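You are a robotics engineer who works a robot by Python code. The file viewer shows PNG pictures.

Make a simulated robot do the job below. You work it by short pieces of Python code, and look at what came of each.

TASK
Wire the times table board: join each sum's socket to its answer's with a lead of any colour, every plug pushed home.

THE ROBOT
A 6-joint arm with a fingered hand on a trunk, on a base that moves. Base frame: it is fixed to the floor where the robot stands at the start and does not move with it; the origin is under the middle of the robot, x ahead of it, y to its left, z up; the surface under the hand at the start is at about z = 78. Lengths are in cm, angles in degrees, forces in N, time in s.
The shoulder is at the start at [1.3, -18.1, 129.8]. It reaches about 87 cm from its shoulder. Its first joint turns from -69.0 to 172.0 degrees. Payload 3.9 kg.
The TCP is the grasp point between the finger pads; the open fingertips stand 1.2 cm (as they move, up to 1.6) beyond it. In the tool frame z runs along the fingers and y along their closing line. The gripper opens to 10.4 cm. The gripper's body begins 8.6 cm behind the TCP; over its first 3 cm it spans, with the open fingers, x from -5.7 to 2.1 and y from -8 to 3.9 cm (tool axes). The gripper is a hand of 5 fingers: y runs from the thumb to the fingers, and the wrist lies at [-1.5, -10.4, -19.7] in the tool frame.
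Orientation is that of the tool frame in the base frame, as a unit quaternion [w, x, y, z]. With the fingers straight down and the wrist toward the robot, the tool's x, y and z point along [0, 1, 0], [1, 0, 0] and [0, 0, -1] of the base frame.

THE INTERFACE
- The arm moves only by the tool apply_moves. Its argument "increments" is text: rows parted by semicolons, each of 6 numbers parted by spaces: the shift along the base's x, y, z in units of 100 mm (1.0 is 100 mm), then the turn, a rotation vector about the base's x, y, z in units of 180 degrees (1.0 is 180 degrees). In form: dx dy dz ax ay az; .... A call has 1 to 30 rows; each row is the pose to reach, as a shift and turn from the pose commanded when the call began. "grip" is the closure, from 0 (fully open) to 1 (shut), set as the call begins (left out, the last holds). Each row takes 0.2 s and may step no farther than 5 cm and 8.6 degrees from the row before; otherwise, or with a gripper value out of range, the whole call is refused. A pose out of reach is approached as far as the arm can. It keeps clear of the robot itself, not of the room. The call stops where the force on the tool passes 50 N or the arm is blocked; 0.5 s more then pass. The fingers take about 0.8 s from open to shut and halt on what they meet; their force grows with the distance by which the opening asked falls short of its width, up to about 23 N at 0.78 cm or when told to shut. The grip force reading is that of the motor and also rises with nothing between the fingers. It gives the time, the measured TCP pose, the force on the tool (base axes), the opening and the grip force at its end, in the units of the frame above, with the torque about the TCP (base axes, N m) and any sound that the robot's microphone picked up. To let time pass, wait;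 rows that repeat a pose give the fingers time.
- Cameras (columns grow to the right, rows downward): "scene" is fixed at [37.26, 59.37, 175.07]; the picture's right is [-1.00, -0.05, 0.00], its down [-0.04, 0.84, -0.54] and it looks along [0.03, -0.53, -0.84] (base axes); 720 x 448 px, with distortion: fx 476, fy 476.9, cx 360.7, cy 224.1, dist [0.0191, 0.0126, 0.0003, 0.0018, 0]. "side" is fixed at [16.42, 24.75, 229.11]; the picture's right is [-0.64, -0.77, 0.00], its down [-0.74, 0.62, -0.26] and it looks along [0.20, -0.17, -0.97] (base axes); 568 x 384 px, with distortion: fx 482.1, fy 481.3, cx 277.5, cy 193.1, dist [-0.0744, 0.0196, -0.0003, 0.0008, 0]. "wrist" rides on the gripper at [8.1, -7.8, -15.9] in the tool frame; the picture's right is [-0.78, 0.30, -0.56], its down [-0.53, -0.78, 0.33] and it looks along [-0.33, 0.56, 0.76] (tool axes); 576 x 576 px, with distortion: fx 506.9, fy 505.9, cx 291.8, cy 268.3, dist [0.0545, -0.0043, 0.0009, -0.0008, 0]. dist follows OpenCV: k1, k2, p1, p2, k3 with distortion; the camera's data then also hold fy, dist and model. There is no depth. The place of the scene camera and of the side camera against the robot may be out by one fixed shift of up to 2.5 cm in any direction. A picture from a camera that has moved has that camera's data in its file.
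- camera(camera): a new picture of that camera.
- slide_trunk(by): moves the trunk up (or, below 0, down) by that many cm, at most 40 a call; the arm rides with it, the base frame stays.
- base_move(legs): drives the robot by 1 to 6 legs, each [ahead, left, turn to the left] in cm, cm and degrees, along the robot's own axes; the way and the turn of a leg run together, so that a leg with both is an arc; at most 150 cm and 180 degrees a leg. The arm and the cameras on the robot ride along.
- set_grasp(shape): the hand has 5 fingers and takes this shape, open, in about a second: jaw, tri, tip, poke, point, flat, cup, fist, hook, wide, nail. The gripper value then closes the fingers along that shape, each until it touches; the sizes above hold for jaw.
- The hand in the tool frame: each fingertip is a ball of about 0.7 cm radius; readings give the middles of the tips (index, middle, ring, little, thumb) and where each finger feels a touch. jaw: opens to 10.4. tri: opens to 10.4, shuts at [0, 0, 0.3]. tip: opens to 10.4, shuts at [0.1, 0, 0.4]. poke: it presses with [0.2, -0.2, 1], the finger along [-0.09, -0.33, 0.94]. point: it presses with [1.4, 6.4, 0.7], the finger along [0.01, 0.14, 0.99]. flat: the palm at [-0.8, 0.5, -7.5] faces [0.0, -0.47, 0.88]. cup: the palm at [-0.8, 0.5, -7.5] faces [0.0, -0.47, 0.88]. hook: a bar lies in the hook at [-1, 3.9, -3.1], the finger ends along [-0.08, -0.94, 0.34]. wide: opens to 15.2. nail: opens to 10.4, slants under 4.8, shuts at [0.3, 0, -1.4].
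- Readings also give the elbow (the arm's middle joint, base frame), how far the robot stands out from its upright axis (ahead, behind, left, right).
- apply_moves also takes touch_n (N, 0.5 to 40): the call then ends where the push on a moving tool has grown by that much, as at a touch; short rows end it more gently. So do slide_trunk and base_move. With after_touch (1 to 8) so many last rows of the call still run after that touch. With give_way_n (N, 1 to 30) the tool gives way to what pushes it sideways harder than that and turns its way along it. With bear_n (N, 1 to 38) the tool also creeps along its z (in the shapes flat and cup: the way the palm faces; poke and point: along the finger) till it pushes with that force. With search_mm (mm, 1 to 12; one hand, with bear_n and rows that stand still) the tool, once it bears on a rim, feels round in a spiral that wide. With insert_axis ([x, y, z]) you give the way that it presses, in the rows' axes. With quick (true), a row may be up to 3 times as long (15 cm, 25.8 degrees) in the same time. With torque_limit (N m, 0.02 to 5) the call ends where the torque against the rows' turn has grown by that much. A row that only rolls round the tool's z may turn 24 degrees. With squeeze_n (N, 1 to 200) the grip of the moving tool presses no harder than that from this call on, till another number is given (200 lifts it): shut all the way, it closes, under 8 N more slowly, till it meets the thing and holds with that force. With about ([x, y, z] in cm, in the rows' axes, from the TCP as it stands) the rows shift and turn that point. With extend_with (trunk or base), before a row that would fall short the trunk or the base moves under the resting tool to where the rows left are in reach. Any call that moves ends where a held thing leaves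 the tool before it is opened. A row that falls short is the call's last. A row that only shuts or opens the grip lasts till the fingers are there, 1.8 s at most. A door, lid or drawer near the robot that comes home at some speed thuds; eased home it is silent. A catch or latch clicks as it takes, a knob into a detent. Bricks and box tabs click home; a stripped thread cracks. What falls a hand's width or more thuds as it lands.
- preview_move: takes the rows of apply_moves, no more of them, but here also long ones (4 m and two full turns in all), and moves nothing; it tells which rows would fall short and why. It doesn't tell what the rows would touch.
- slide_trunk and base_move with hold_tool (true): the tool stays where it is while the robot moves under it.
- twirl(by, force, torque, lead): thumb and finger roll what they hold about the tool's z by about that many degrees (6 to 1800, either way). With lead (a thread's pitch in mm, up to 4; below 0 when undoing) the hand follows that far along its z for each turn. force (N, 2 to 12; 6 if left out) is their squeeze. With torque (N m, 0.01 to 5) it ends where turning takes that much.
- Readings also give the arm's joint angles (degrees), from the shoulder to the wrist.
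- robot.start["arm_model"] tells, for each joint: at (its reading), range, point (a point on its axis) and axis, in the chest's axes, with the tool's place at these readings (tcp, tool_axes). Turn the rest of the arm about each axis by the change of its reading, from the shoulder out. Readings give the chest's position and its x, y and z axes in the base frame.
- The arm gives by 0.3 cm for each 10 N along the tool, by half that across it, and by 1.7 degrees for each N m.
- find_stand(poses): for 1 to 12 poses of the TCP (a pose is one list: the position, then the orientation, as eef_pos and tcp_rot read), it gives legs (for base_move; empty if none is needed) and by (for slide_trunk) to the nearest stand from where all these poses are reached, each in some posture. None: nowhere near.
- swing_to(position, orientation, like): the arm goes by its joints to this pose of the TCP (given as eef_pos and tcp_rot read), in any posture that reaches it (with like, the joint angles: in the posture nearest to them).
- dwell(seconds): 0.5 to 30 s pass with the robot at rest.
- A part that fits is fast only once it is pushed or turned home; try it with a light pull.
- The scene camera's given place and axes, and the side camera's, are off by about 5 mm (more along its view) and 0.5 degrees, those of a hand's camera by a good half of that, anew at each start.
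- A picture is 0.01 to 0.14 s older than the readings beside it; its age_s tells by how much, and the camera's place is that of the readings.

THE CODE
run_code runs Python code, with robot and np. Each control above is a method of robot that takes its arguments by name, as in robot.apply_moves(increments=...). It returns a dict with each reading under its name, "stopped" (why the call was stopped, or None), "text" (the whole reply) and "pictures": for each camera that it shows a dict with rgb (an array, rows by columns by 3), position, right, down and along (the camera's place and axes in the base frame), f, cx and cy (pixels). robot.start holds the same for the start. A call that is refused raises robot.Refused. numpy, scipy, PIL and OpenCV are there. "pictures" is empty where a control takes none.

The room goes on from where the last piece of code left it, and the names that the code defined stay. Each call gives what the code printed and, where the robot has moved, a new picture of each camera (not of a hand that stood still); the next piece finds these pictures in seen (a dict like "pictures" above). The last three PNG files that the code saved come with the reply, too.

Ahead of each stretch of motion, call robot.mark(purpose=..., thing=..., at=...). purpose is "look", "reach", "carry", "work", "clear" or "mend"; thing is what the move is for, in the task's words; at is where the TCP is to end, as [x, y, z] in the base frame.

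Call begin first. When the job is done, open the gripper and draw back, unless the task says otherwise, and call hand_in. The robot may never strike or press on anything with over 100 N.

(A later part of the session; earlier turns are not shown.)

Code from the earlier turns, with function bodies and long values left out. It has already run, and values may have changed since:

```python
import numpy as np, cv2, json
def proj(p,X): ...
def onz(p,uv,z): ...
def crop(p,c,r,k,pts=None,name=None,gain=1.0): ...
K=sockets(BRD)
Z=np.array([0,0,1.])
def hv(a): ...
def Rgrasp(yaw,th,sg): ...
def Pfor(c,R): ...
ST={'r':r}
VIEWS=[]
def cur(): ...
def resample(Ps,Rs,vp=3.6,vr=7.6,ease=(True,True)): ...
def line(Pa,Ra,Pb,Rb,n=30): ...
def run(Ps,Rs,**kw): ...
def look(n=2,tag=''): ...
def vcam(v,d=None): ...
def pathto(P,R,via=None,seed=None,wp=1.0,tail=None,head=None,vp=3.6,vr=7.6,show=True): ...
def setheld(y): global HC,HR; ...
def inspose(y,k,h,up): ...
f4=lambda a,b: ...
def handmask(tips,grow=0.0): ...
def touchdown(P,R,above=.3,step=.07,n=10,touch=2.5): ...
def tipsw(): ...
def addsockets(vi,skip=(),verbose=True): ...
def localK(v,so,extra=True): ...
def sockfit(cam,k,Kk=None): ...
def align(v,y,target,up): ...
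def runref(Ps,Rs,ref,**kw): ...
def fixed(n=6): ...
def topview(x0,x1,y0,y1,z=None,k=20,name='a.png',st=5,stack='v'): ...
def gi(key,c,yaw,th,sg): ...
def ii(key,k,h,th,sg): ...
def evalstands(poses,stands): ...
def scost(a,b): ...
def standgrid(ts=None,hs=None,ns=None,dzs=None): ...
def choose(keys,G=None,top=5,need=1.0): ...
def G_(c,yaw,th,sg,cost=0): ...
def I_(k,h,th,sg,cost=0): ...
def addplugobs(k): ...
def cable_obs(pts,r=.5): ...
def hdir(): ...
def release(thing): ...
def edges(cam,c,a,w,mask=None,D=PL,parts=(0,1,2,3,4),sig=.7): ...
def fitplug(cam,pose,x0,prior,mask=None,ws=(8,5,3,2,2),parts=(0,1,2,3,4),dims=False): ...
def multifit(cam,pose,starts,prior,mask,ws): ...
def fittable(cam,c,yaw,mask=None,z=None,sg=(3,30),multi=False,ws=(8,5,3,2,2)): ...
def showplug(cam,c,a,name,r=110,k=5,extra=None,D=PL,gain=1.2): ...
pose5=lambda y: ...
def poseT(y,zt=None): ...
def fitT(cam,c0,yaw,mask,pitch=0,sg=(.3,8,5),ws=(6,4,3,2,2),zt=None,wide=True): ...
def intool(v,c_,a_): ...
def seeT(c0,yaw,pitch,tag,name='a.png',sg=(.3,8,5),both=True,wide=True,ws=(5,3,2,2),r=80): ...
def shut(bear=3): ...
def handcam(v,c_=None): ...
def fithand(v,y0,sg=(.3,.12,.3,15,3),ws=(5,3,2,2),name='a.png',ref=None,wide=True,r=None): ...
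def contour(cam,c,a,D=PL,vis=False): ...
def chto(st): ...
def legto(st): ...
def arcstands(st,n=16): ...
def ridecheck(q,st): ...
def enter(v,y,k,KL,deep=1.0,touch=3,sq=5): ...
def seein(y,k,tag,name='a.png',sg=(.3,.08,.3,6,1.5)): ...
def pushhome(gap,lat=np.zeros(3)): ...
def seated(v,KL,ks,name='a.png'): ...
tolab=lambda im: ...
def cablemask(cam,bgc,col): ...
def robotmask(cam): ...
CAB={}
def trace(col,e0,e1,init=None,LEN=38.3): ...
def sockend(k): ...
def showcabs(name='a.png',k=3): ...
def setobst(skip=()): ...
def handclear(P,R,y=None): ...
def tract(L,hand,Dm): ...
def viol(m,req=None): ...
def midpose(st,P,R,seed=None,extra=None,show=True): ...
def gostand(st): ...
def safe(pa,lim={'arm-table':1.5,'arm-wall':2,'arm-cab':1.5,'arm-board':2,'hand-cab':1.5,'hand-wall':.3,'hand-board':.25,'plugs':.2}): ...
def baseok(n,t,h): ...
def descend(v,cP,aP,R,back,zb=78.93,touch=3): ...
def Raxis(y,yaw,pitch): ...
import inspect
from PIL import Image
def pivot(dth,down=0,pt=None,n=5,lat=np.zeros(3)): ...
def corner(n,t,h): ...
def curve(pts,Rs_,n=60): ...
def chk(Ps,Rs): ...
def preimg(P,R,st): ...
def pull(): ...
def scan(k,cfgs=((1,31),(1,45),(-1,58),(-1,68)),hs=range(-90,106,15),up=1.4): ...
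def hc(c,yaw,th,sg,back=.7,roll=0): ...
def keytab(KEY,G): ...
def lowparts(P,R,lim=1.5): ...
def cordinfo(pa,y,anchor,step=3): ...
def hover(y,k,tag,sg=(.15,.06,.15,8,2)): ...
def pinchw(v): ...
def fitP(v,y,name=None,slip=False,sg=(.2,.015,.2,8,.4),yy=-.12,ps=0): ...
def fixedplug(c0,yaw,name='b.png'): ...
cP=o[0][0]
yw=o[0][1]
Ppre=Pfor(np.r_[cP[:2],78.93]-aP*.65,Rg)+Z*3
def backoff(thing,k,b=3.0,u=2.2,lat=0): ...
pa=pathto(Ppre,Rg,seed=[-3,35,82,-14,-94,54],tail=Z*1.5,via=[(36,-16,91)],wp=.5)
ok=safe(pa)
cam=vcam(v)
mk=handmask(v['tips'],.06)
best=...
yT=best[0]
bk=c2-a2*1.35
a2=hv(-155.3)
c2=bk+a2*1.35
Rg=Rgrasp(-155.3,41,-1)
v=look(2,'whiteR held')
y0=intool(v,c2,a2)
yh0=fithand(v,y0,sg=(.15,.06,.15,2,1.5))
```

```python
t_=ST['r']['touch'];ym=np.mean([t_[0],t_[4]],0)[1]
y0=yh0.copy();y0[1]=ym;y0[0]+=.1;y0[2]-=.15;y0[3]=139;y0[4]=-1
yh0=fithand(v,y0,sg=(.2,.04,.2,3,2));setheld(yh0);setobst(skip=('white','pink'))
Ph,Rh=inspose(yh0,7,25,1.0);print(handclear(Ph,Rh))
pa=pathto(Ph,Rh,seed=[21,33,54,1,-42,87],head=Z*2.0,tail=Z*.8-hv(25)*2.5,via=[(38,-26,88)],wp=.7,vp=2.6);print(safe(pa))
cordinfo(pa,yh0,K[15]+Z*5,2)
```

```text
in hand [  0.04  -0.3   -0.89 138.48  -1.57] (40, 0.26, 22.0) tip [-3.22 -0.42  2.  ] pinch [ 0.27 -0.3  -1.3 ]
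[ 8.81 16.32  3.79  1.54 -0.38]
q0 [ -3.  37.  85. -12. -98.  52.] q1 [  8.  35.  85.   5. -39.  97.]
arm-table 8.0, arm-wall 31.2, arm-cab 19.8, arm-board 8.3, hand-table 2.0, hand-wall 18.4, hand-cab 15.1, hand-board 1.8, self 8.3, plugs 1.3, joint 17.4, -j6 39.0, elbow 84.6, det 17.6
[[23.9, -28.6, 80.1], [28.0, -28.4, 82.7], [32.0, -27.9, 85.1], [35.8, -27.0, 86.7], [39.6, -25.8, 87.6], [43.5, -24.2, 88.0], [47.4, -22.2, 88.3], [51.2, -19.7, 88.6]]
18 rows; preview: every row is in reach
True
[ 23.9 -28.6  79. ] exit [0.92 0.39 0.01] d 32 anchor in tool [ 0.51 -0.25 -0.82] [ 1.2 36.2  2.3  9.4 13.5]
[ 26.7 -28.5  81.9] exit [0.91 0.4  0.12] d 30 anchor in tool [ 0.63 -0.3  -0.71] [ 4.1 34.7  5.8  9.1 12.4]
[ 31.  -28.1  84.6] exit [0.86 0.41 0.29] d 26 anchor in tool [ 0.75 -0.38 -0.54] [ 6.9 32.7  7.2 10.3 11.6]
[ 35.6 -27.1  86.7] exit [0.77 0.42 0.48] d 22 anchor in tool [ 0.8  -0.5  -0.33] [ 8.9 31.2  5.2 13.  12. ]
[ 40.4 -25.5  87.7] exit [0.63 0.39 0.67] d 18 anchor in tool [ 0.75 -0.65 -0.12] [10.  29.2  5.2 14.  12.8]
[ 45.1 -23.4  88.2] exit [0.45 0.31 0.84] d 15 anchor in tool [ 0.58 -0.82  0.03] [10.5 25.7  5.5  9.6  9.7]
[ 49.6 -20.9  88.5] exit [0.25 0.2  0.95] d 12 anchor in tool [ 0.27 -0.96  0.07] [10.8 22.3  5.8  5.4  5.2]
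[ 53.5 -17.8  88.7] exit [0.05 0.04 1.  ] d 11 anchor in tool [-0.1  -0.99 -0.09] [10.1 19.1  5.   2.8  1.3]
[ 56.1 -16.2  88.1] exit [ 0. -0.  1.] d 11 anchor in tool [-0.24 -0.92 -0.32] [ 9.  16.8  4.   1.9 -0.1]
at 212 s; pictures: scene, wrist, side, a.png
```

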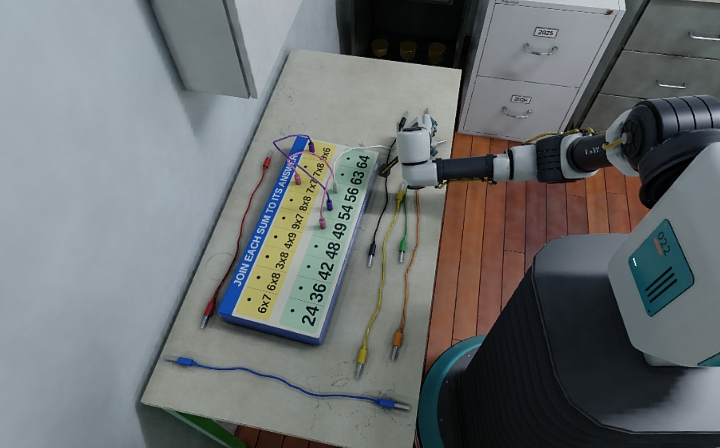

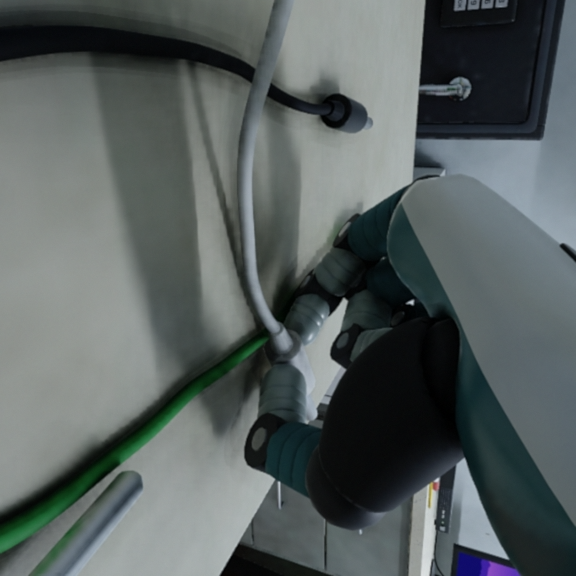

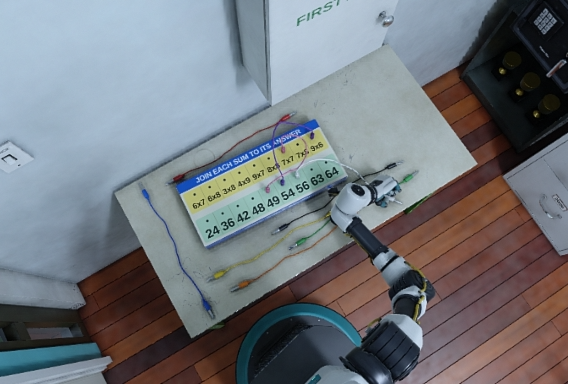

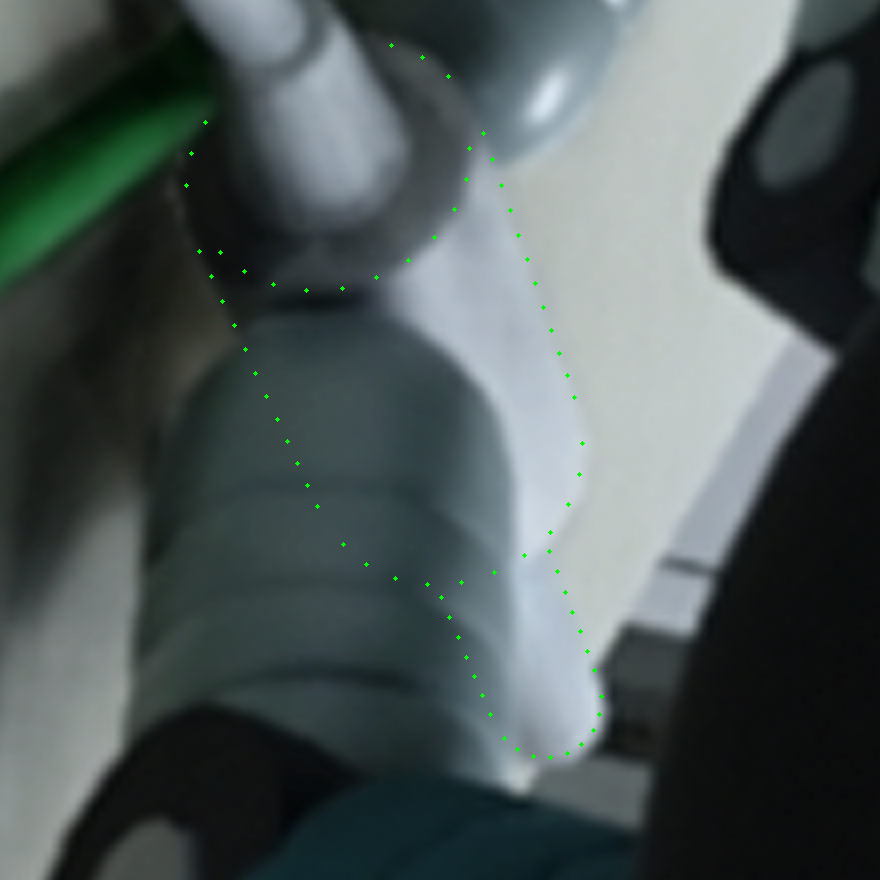

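```python
robot.mark(purpose='carry',thing='white lead to the 7x8 socket',at=Ph.round(1).tolist())
rr=run(pa[0][:3],pa[1][:3])
v=look(2,'whiteR lifted');yh=fithand(v,yh0,sg=(.2,.06,.2,5,2))
```

```text
t 213.0 stop None P [26.68, -28.52, 81.74] F [0.3, -0.2, 0.1] T [-0.04, 0.0, -0.03] w 0.52 5.0 q [ -3.  39.  89. -11. -97.  56.]
    touch : [[0.28, 0.4, -1.08], None, None, None, [0.21, -0.91, -1.05]]
    joints allow a turn about the tool's z of : [90.0, -150.0]
    stops so far : 1
in hand [  0.1   -0.3   -0.93 140.05  -1.12] (41, 0.27, 22.0) tip [-3.24 -0.39  1.86] pinch [ 0.27 -0.3  -1.3 ]
at 213 s; pictures: scene, wrist, side, a.png
```

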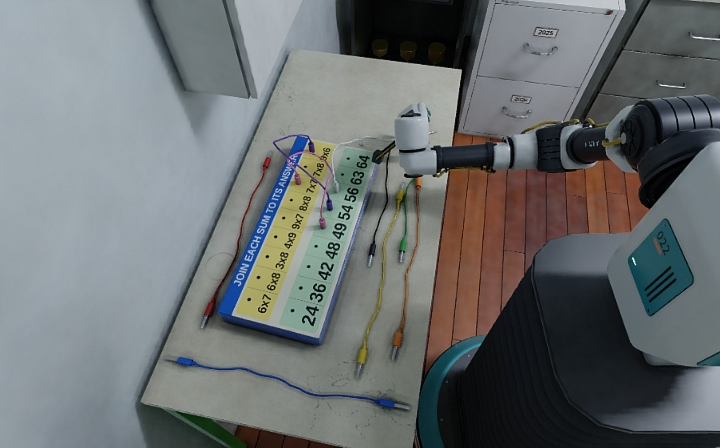

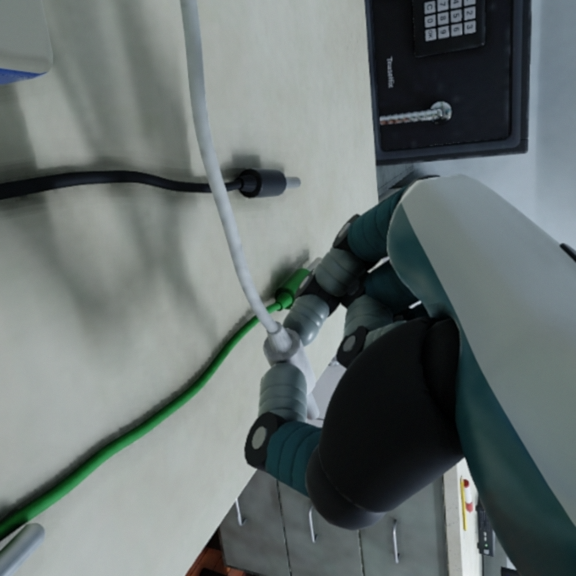

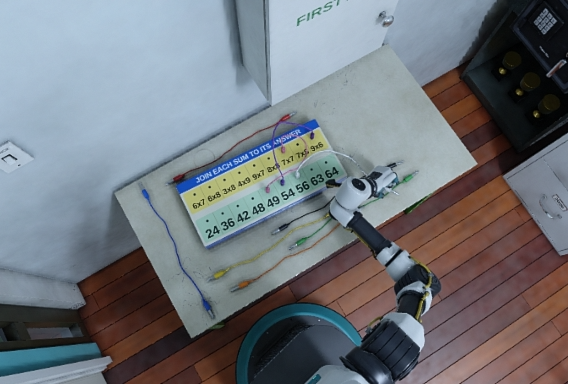

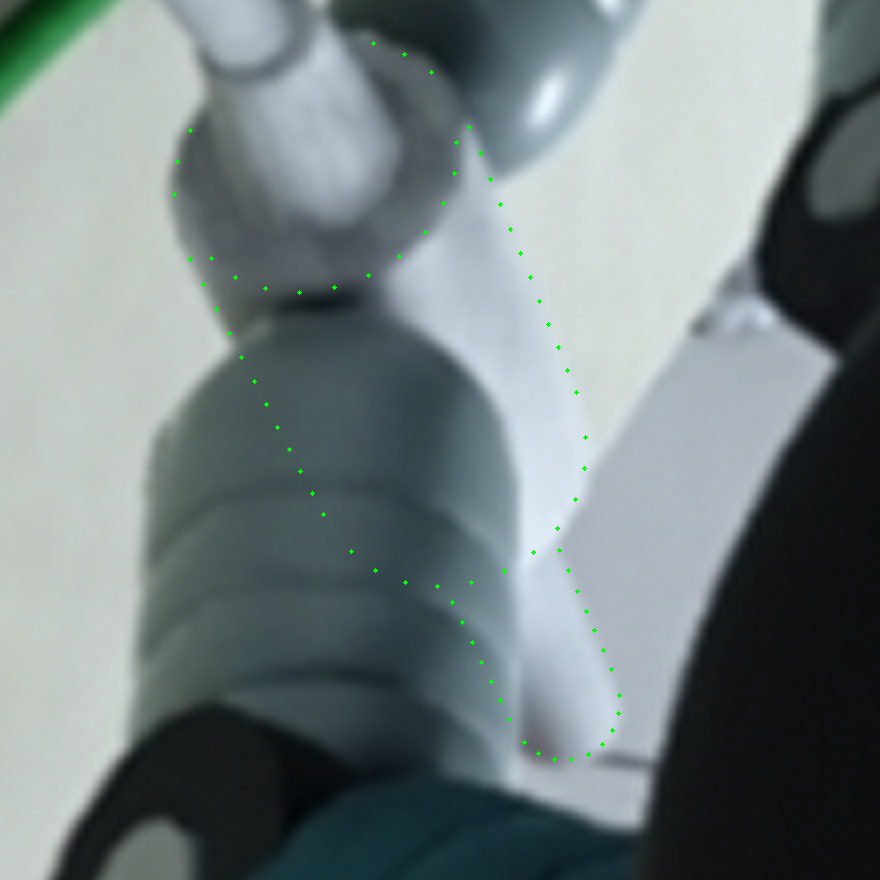

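```python
setheld(yh);Ph,Rh=inspose(yh,7,25,1.0)
pa=pathto(Ph,Rh,seed=[21,33,54,1,-42,87],tail=Z*.8-hv(25)*2.5,via=[(38,-26,88)],wp=.7,vp=2.4);ok=safe(pa);print(ok)
if ok:
    rr=run(*pa)
    v,yh,KL=hover(yh,7,'whiteR hover')
    fixed();ims=[]
    for nm,(x0,x1,y0,y1) in(('scene',(240,430,70,260)),('side',(230,420,70,260))):
        ims.append(cv2.resize(np.clip(ST[nm]['rgb'][y0:y1,x0:x1]*1.2,0,255).astype(np.uint8),None,fx=4,fy=4,interpolation=cv2.INTER_CUBIC))
    Image.fromarray(np.hstack(ims)).save('a.png')
```

```text
q0 [ -3.  39.  88. -11. -97.  56.] q1 [  7.  35.  86.   4. -37.  98.]
arm-table 10.2, arm-wall 31.4, arm-cab 20.1, arm-board 9.3, hand-table 3.6, hand-wall 18.4, hand-cab 15.5, hand-board 1.8, self 8.3, plugs 1.2, joint 18.4, -j6 37.5, elbow 85.6, det 17.0
[[26.7, -28.5, 81.7], [30.4, -28.2, 84.0], [34.0, -27.5, 86.0], [37.5, -26.5, 87.2], [41.0, -25.2, 87.8], [44.5, -23.6, 88.1], [48.1, -21.7, 88.3], [51.5, -19.4, 88.6]]
17 rows; preview: every row is in reach
True
t 217.7 stop None P [56.49, -15.8, 87.85] F [0.1, 0.0, -0.4] T [0.01, 0.0, 0.0] w 0.53 4.6 q [ 12.  30.  82.   2. -38.  95.]
    touch : [[0.29, 0.4, -1.09], None, None, None, [0.21, -0.91, -1.05]]
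    joints allow a turn about the tool's z of : [120.0, -30.0]
    stops so far : 1
in hand [  0.11  -0.32  -0.98 140.79   0.14] (39, 0.45, 21.9) tip [-3.26 -0.31  1.77] pinch [ 0.27 -0.3  -1.3 ]
socket px off {}
tip-socket [-0.26 -0.01  0.93] [-0.   -0.03 -1.  ]
at 218 s; pictures: scene, wrist, side, b.png, a.png
```

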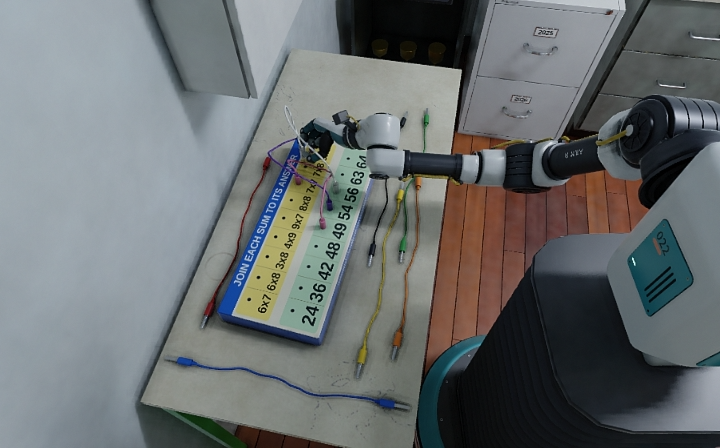

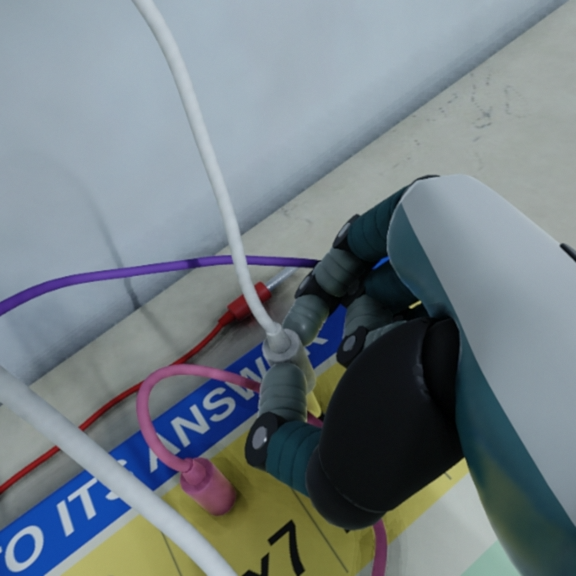

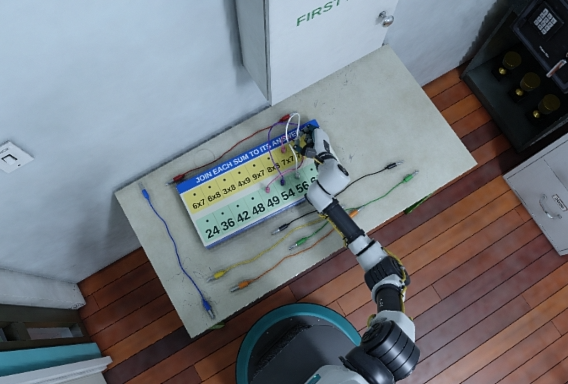

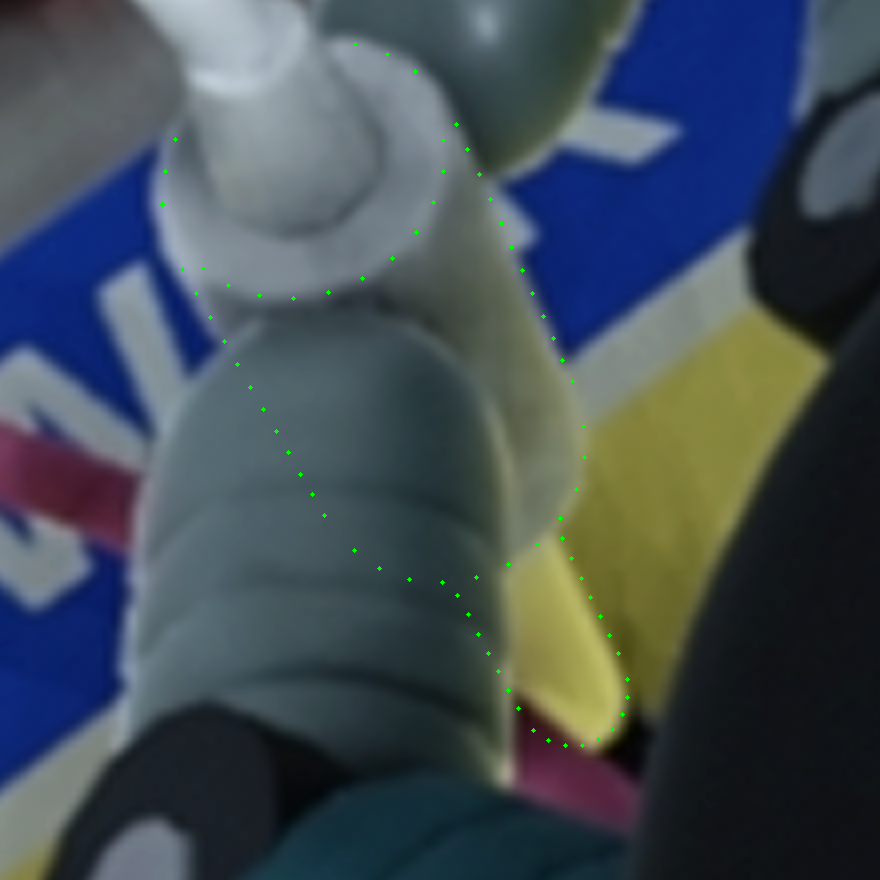

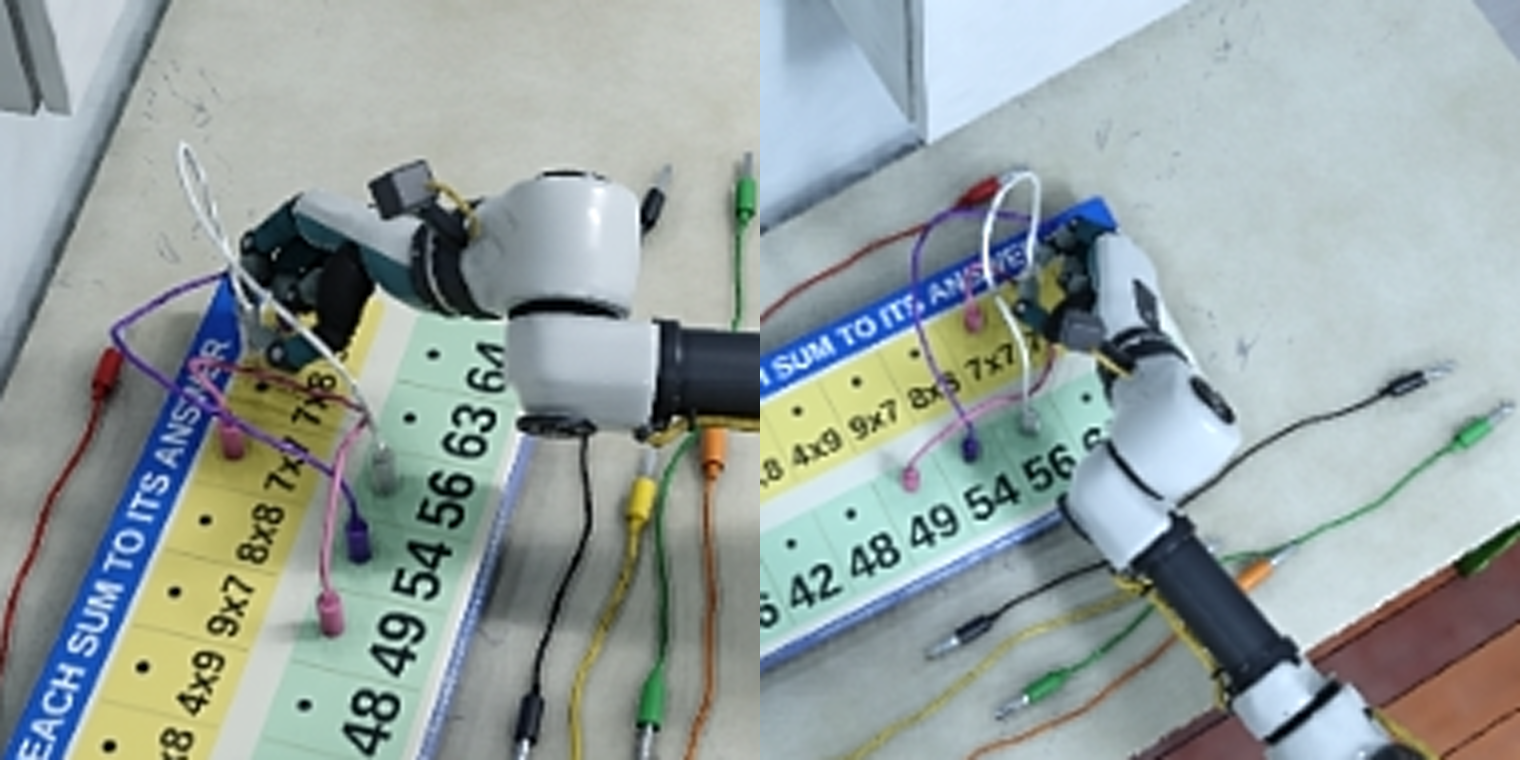

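```python
cam=vcam(v);sc=ST['scene']
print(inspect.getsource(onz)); 
poly=np.array([(232,425),(208,395),(195,368),(205,359),(240,369),(300,386),(345,400),(365,412),(348,438),(333,490),(327,560)],float)/4+[240,70]-.375
pl=np.concatenate([np.linspace(a,b,30) for a,b in zip(poly[:-1],poly[1:])])
def rayp(cam,u,d):
    p=onz(cam,np.array(u,float),83.0);r_=p-cam['position'];return cam['position']+np.outer(d,r_/np.linalg.norm(r_))
d=np.arange(12,28,.05)
for u in((185,370),(225,376),(255,386),(313,421),(321,426),(380,532),(379,568)):
    X=rayp(cam,u,d);e=np.linalg.norm(proj(sc,X)[:,None]-pl,axis=-1).min(1);i=[j for j in range(1,len(d)-1) if e[j]<=e[j-1] and e[j]<e[j+1] and e[j]<1.2 and X[j,2]>83]
    print(u,[(X[j]-K[7]).round(2).tolist() for j in i])
print(proj(cam,K[7]),proj(sc,K[7]))
o,_=crop(cam,np.array([300,420.]),150,3,gain=1.5);o2,_=crop(sc,proj(sc,K[7])+[8,0],37.5,12,proj(sc,K[7:8]),gain=1.4)
Image.fromarray(o).save('a.png');Image.fromarray(o2).save('b.png')
```

```text
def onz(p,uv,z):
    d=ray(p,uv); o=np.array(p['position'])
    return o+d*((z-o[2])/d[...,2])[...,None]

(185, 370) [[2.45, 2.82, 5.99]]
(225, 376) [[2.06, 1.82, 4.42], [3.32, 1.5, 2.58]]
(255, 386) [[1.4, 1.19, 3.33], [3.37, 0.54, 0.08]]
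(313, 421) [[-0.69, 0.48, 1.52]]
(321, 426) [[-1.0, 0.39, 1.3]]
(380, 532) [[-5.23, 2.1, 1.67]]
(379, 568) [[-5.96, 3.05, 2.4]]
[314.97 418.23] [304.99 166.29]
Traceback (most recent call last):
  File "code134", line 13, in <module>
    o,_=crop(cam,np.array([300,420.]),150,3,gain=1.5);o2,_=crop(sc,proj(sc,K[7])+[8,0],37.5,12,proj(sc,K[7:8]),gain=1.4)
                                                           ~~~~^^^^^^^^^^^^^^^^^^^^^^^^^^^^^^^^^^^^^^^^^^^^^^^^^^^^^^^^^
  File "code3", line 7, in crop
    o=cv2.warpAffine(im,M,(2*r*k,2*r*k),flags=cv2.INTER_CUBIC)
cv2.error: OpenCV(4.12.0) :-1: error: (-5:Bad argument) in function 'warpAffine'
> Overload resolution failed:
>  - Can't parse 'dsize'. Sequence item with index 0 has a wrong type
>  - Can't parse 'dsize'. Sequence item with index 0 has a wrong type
at 218 s; pictures: none, as the robot has not moved
```

```python
Pa,Ra=cur()
for dd in(90,105,120):
    print(dd,[handclear(Pa+hv(dd)*s-Z*.3,Ra)[2:4].round(1).tolist() for s in(1,2,2.5,3)])
o,_=crop(cam,np.array([300,420.]),150,3,gain=1.5);o2,_=crop(sc,proj(sc,K[7])+[8,0],45,10,proj(sc,K[7:8]),gain=1.4)
Image.fromarray(np.hstack([o,o2])).save('a.png')
```

```text
90 [[3.3, 2.1], [3.3, 2.5], [3.3, 2.3], [3.3, 2.2]]
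105 [[3.3, 2.2], [3.3, 2.8], [3.3, 2.8], [3.3, 2.8]]
120 [[3.3, 2.1], [3.3, 2.8], [3.3, 3.0], [3.3, 3.2]]
at 218 s; pictures: a.png
```

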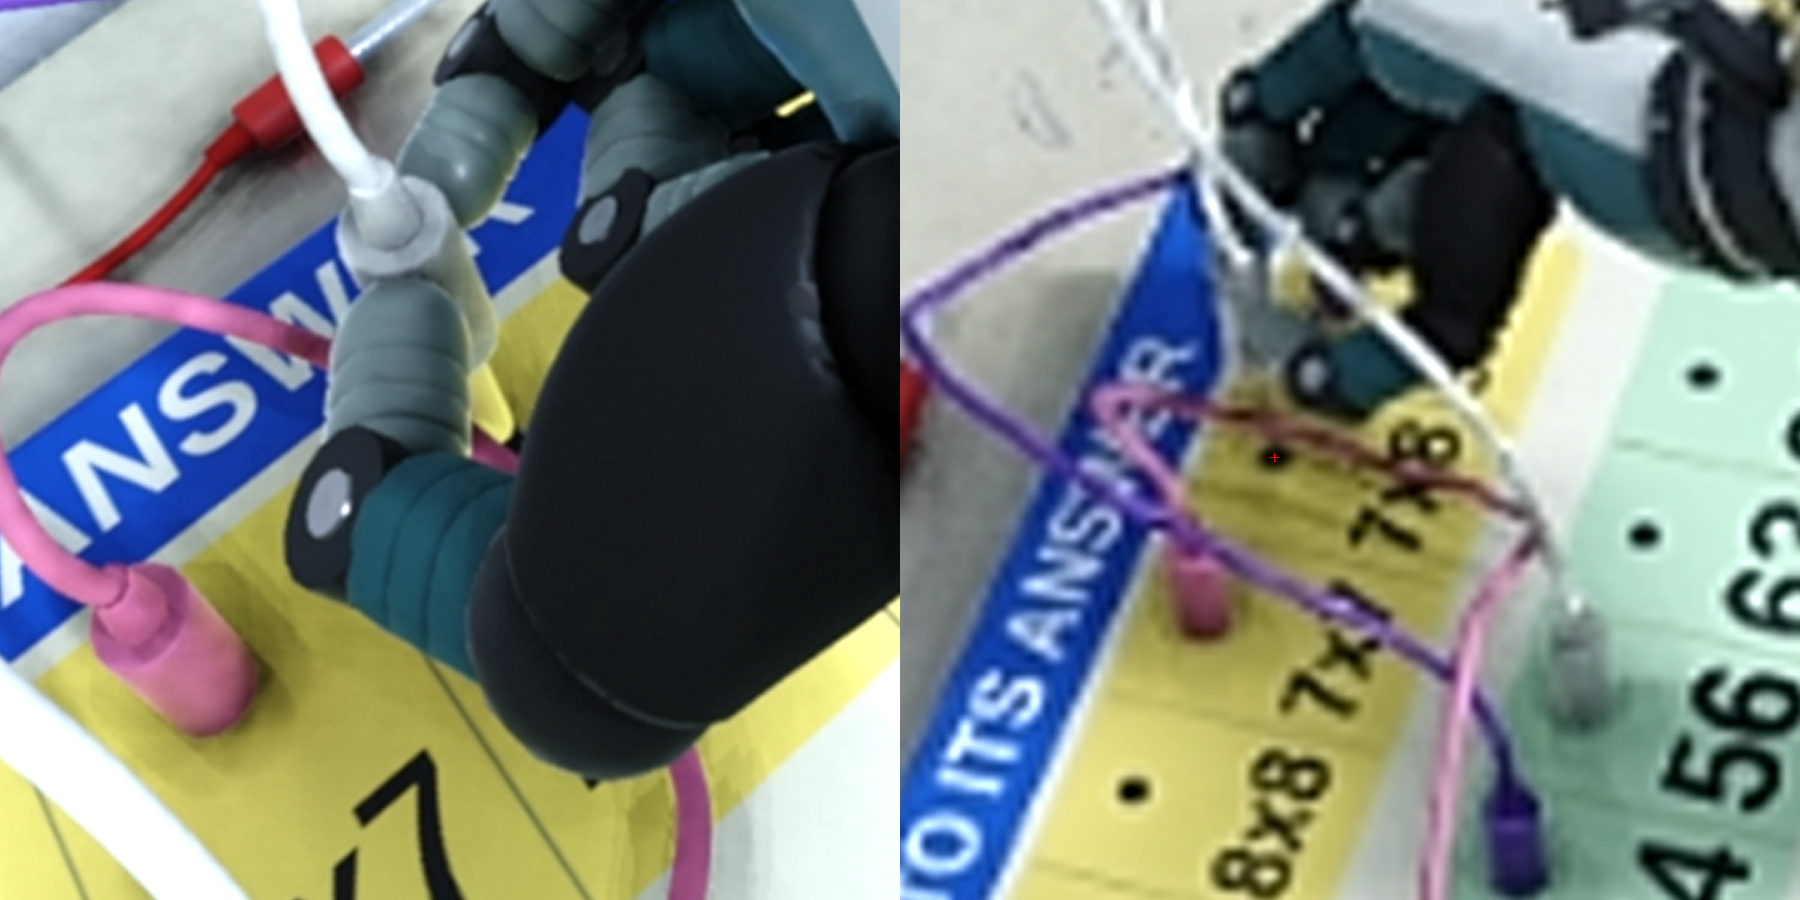

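```python
P0,R0,ref=align(v,yh,KL[7],.6)
pts=[P0+hv(110)*s for s in(-.1,.7,1.5,2.2,2.6,2.6,1.8,.8,.15,0)]
robot.mark(purpose='work',thing='push the pink cord off the 7x8 socket',at=P0.round(1).tolist())
rr=runref(np.array(pts),np.array([R0]*len(pts)),ref)
v,yh,KL=hover(yh,7,'whiteR hover2')
cam=vcam(v);fixed();sc=ST['scene']
o,_=crop(cam,np.array([300,420.]),150,3,gain=1.5);o2,_=crop(sc,proj(sc,K[7])+[8,0],45,10,proj(sc,K[7:8]),gain=1.4)
Image.fromarray(np.hstack([o,o2])).save('a.png')
```

```text
t 220.0 stop None P [56.98, -15.93, 87.55] F [0.4, 0.7, -0.6] T [0.01, 0.0, 0.03] w 0.53 4.5 q [ 12.  31.  80.   4. -37.  95.]
    touch : [[0.35, 0.34, -1.09], None, None, None, [0.18, -0.86, -0.93]]
    joints allow a turn about the tool's z of : [110.0, -30.0]
    stops so far : 1
in hand [  0.12  -0.33  -1.01 140.58   0.56] (39, 0.28, 26.7) tip [-3.24 -0.28  1.75] pinch [ 0.27 -0.3  -1.3 ]
socket px off {}
tip-socket [-0.01  0.03  0.57] [ 0.01 -0.   -1.  ]
at 220 s; pictures: scene, wrist, side, b.png, a.png
```

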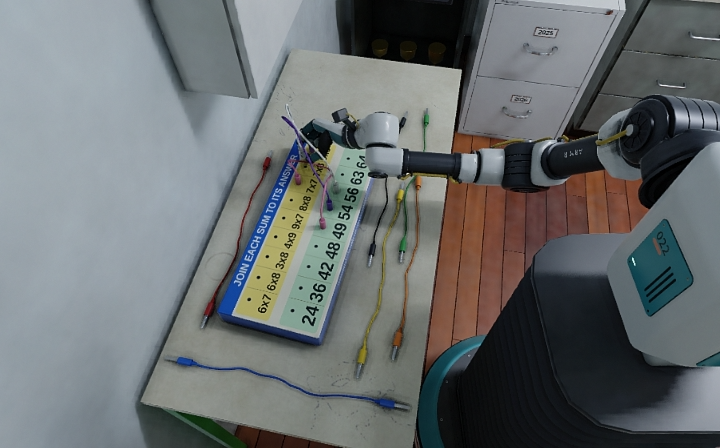

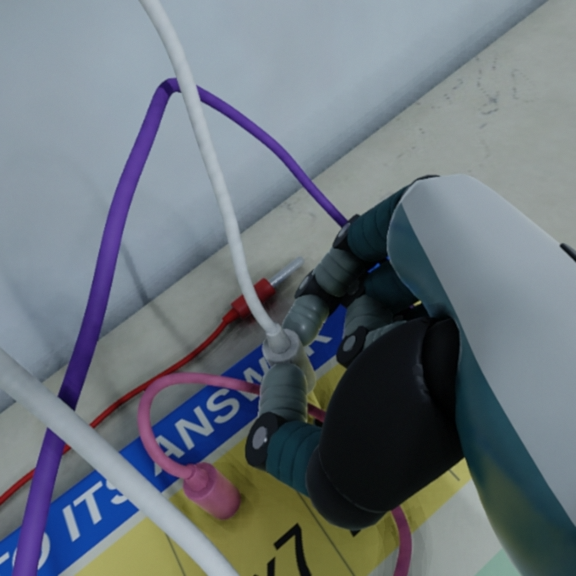

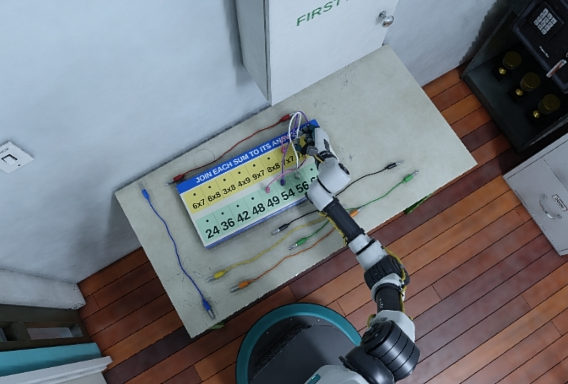

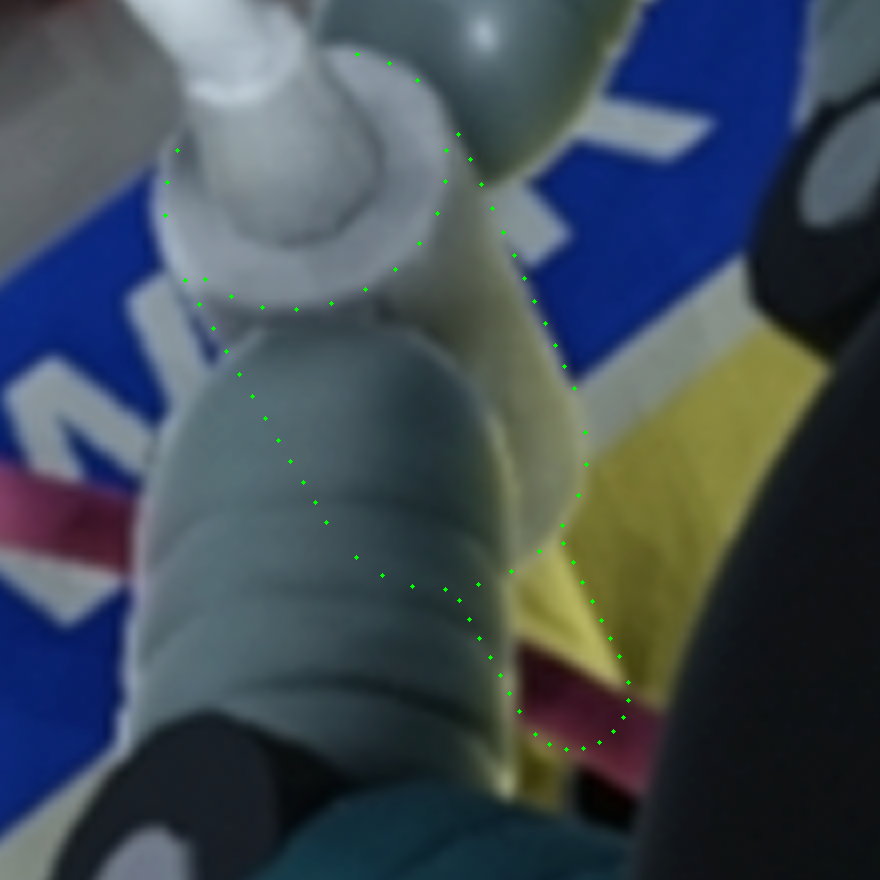

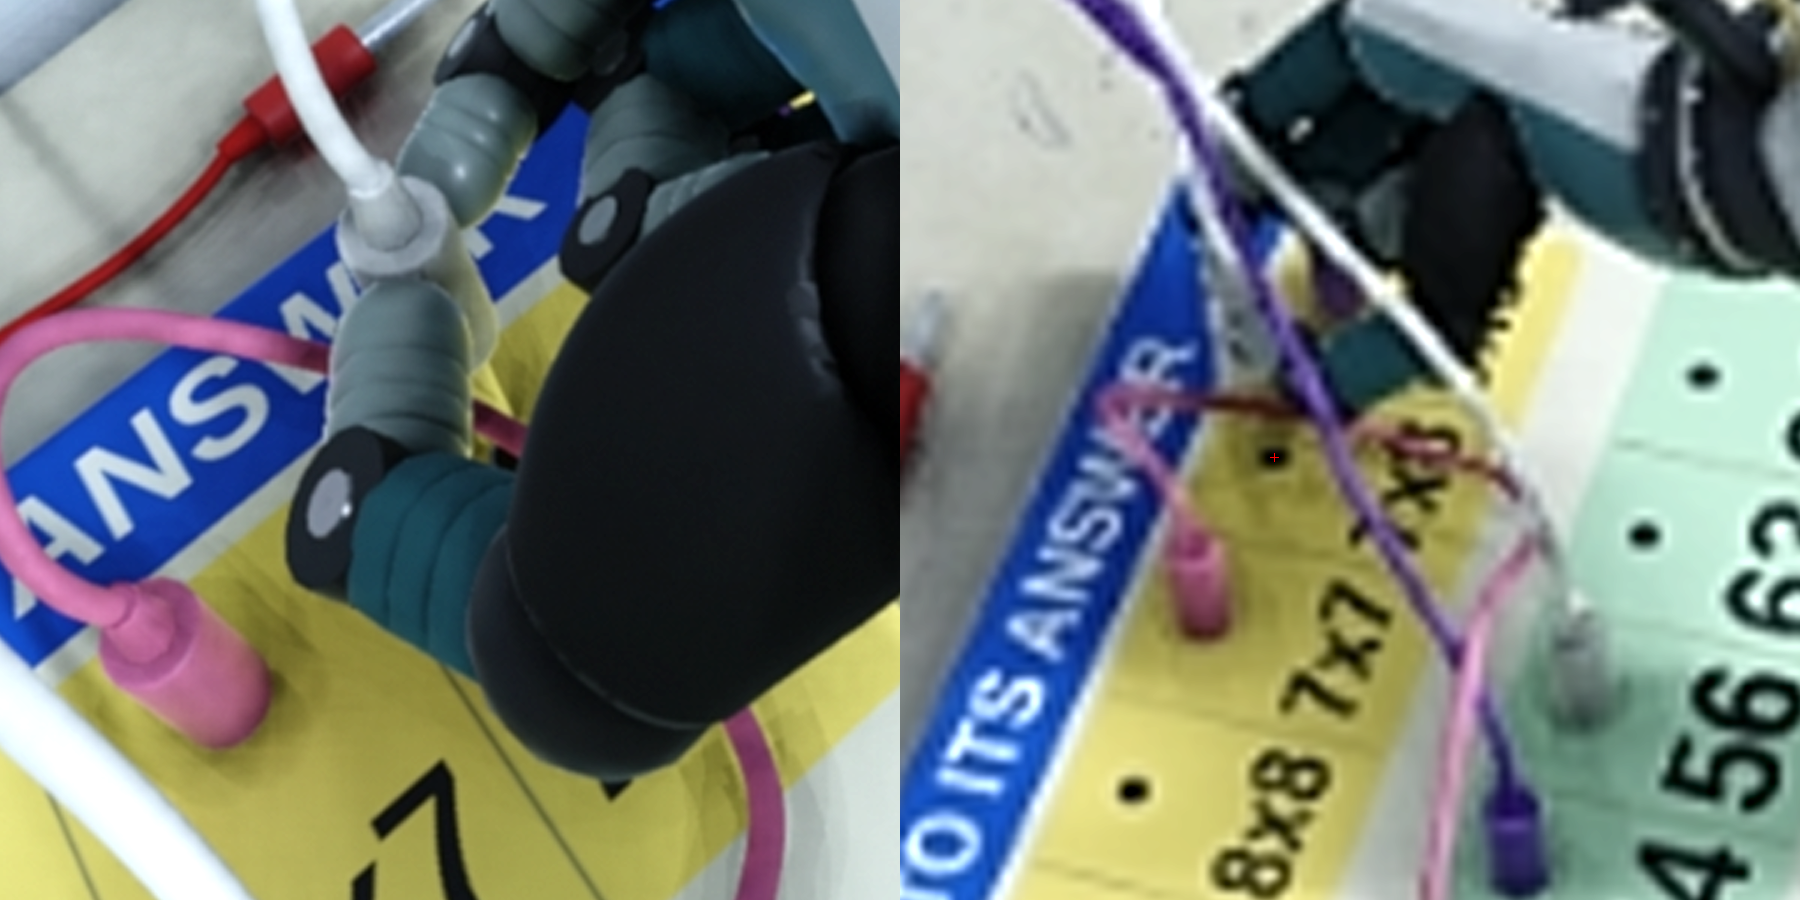

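```python
print((CAB['pink'][2:28:2]-K[7]).round(1).tolist())
def vfind(tag): return [v_ for v_ in VIEWS if v_['tag']==tag][-1]
old=CAB['pink'].copy()
trace('pink',sockend(6),sockend(13),init=(K[7]+np.array([[2.8,2.8,6.5],[0,0,1],[-6,1,1],[-7,7,6],[-6.5,14,9]])))
print((CAB['pink'][2:40:2]-K[7]).round(1).tolist())
trace('purple',sockend(8),sockend(14));showcabs(k=3)
```

```text
[[1.5, 4.7, 4.1], [2.3, 3.7, 4.8], [2.9, 2.3, 5.0], [2.8, 1.0, 4.8], [1.7, -0.2, 4.4], [-0.0, -0.9, 3.9], [-1.9, -1.1, 3.5], [-3.5, -0.7, 3.2], [-4.7, 0.4, 3.2], [-5.6, 1.8, 3.5], [-6.3, 3.3, 4.1], [-6.9, 4.7, 5.0], [-7.2, 6.1, 6.0]]
pink cost 35 top [49.9 -3.3 89.8]
[[1.5, 4.9, 4.2], [2.2, 4.4, 5.3], [2.9, 3.6, 5.7], [3.1, 2.6, 5.4], [2.6, 1.6, 4.4], [1.5, 0.7, 3.1], [0.1, 0.1, 2.0], [-1.6, -0.1, 1.3], [-3.2, 0.2, 1.1], [-4.7, 0.9, 1.4], [-5.9, 1.9, 1.9], [-6.6, 3.2, 2.7], [-6.9, 4.7, 3.5], [-6.9, 6.2, 4.4], [-6.7, 7.8, 5.2], [-6.5, 9.4, 6.0], [-6.2, 11.0, 6.5], [-6.0, 12.6, 6.7], [-5.9, 14.3, 6.3]]
purple cost 34 top [ 55.2 -10.2 100.5]
at 220 s; pictures: a.png
```

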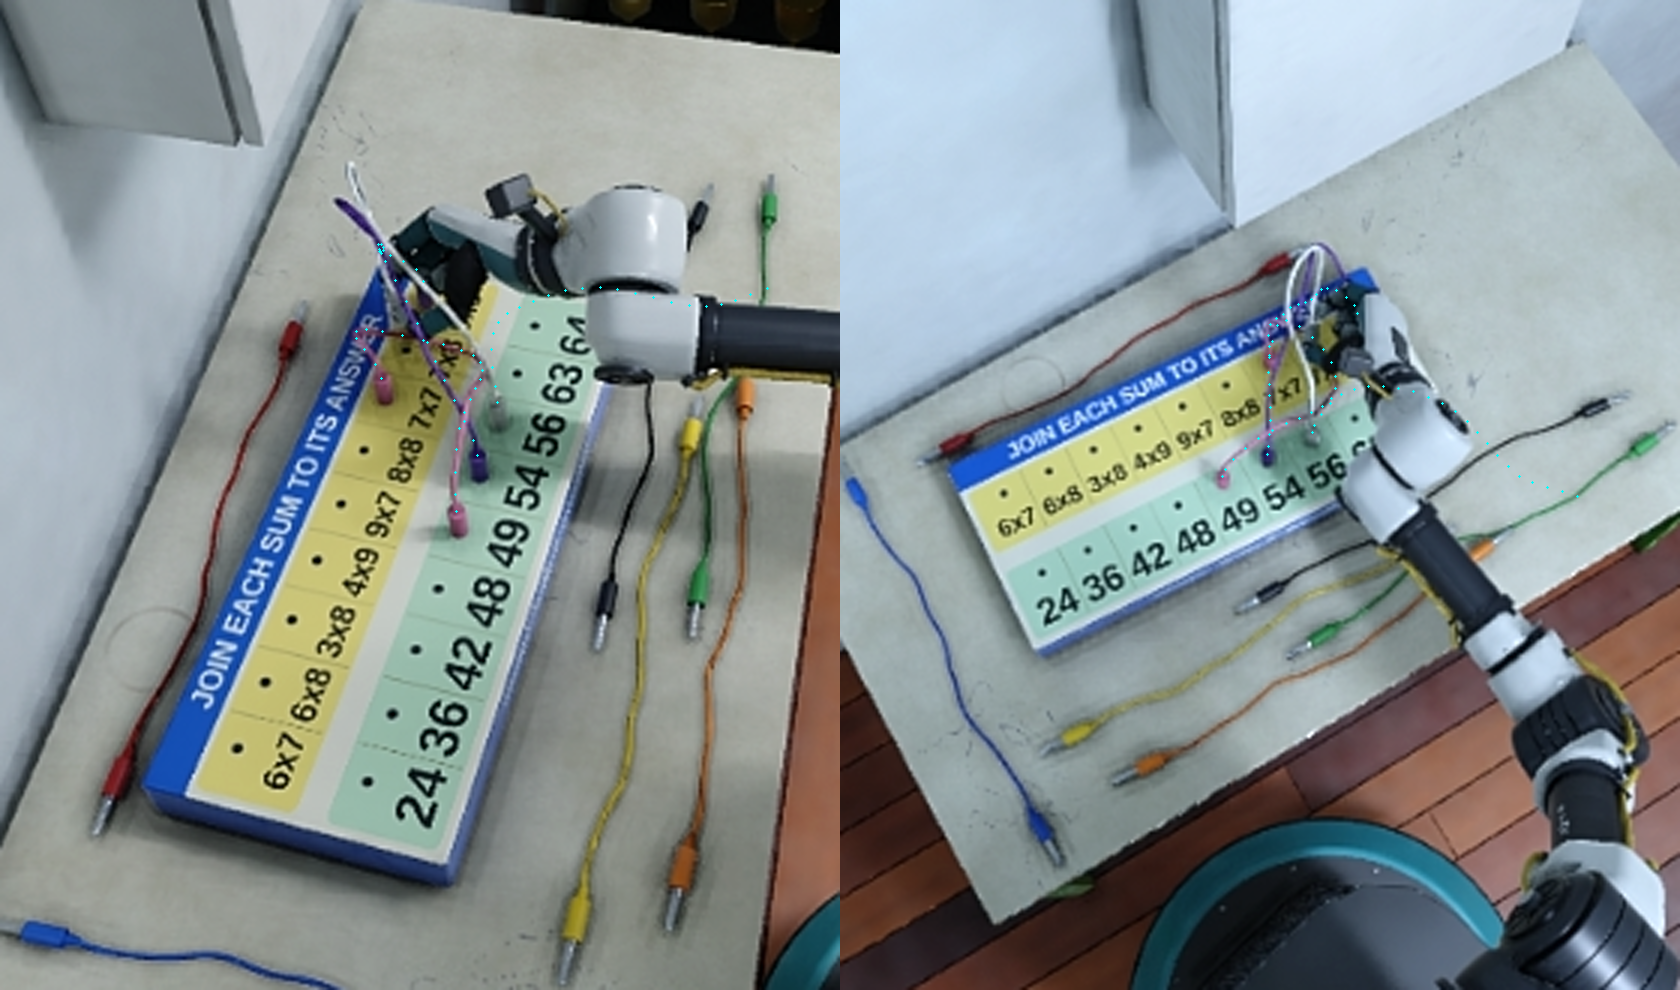

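```python
def cordviews(name='a.png'):
    global sc,cam
    cam=vcam(VIEWS[-1]);fixed();sc=ST['scene']
    o,_=crop(cam,np.array([300,420.]),150,3,proj(cam,K[7:8]),gain=1.5);o2,_=crop(sc,proj(sc,K[7])+[8,0],45,10,proj(sc,K[7:8]),gain=1.4)
    Image.fromarray(np.hstack([o,o2])).save(name)
Pa,Ra=cur();P=Pa+Z*3.3+hv(115)*.3
robot.mark(purpose='work',thing='lift the pin over the pink cord',at=P.round(1).tolist())
rr=run(*resample(*line(Pa,Ra,P,Ra),vp=1.2))
v=look(3,'whiteR over');cordviews()
```

```text
t 221.9 stop None P [56.81, -15.7, 90.88] F [1.0, -0.3, -0.9] T [0.0, 0.01, 0.01] w 0.53 5.0 q [ 12.  33.  86.   6. -43.  95.]
    touch : [[0.28, 0.35, -1.1], None, None, None, [0.19, -0.81, -1.0]]
    joints allow a turn about the tool's z of : [120.0, -30.0]
    stops so far : 1
at 222 s; pictures: scene, wrist, side, a.png
```

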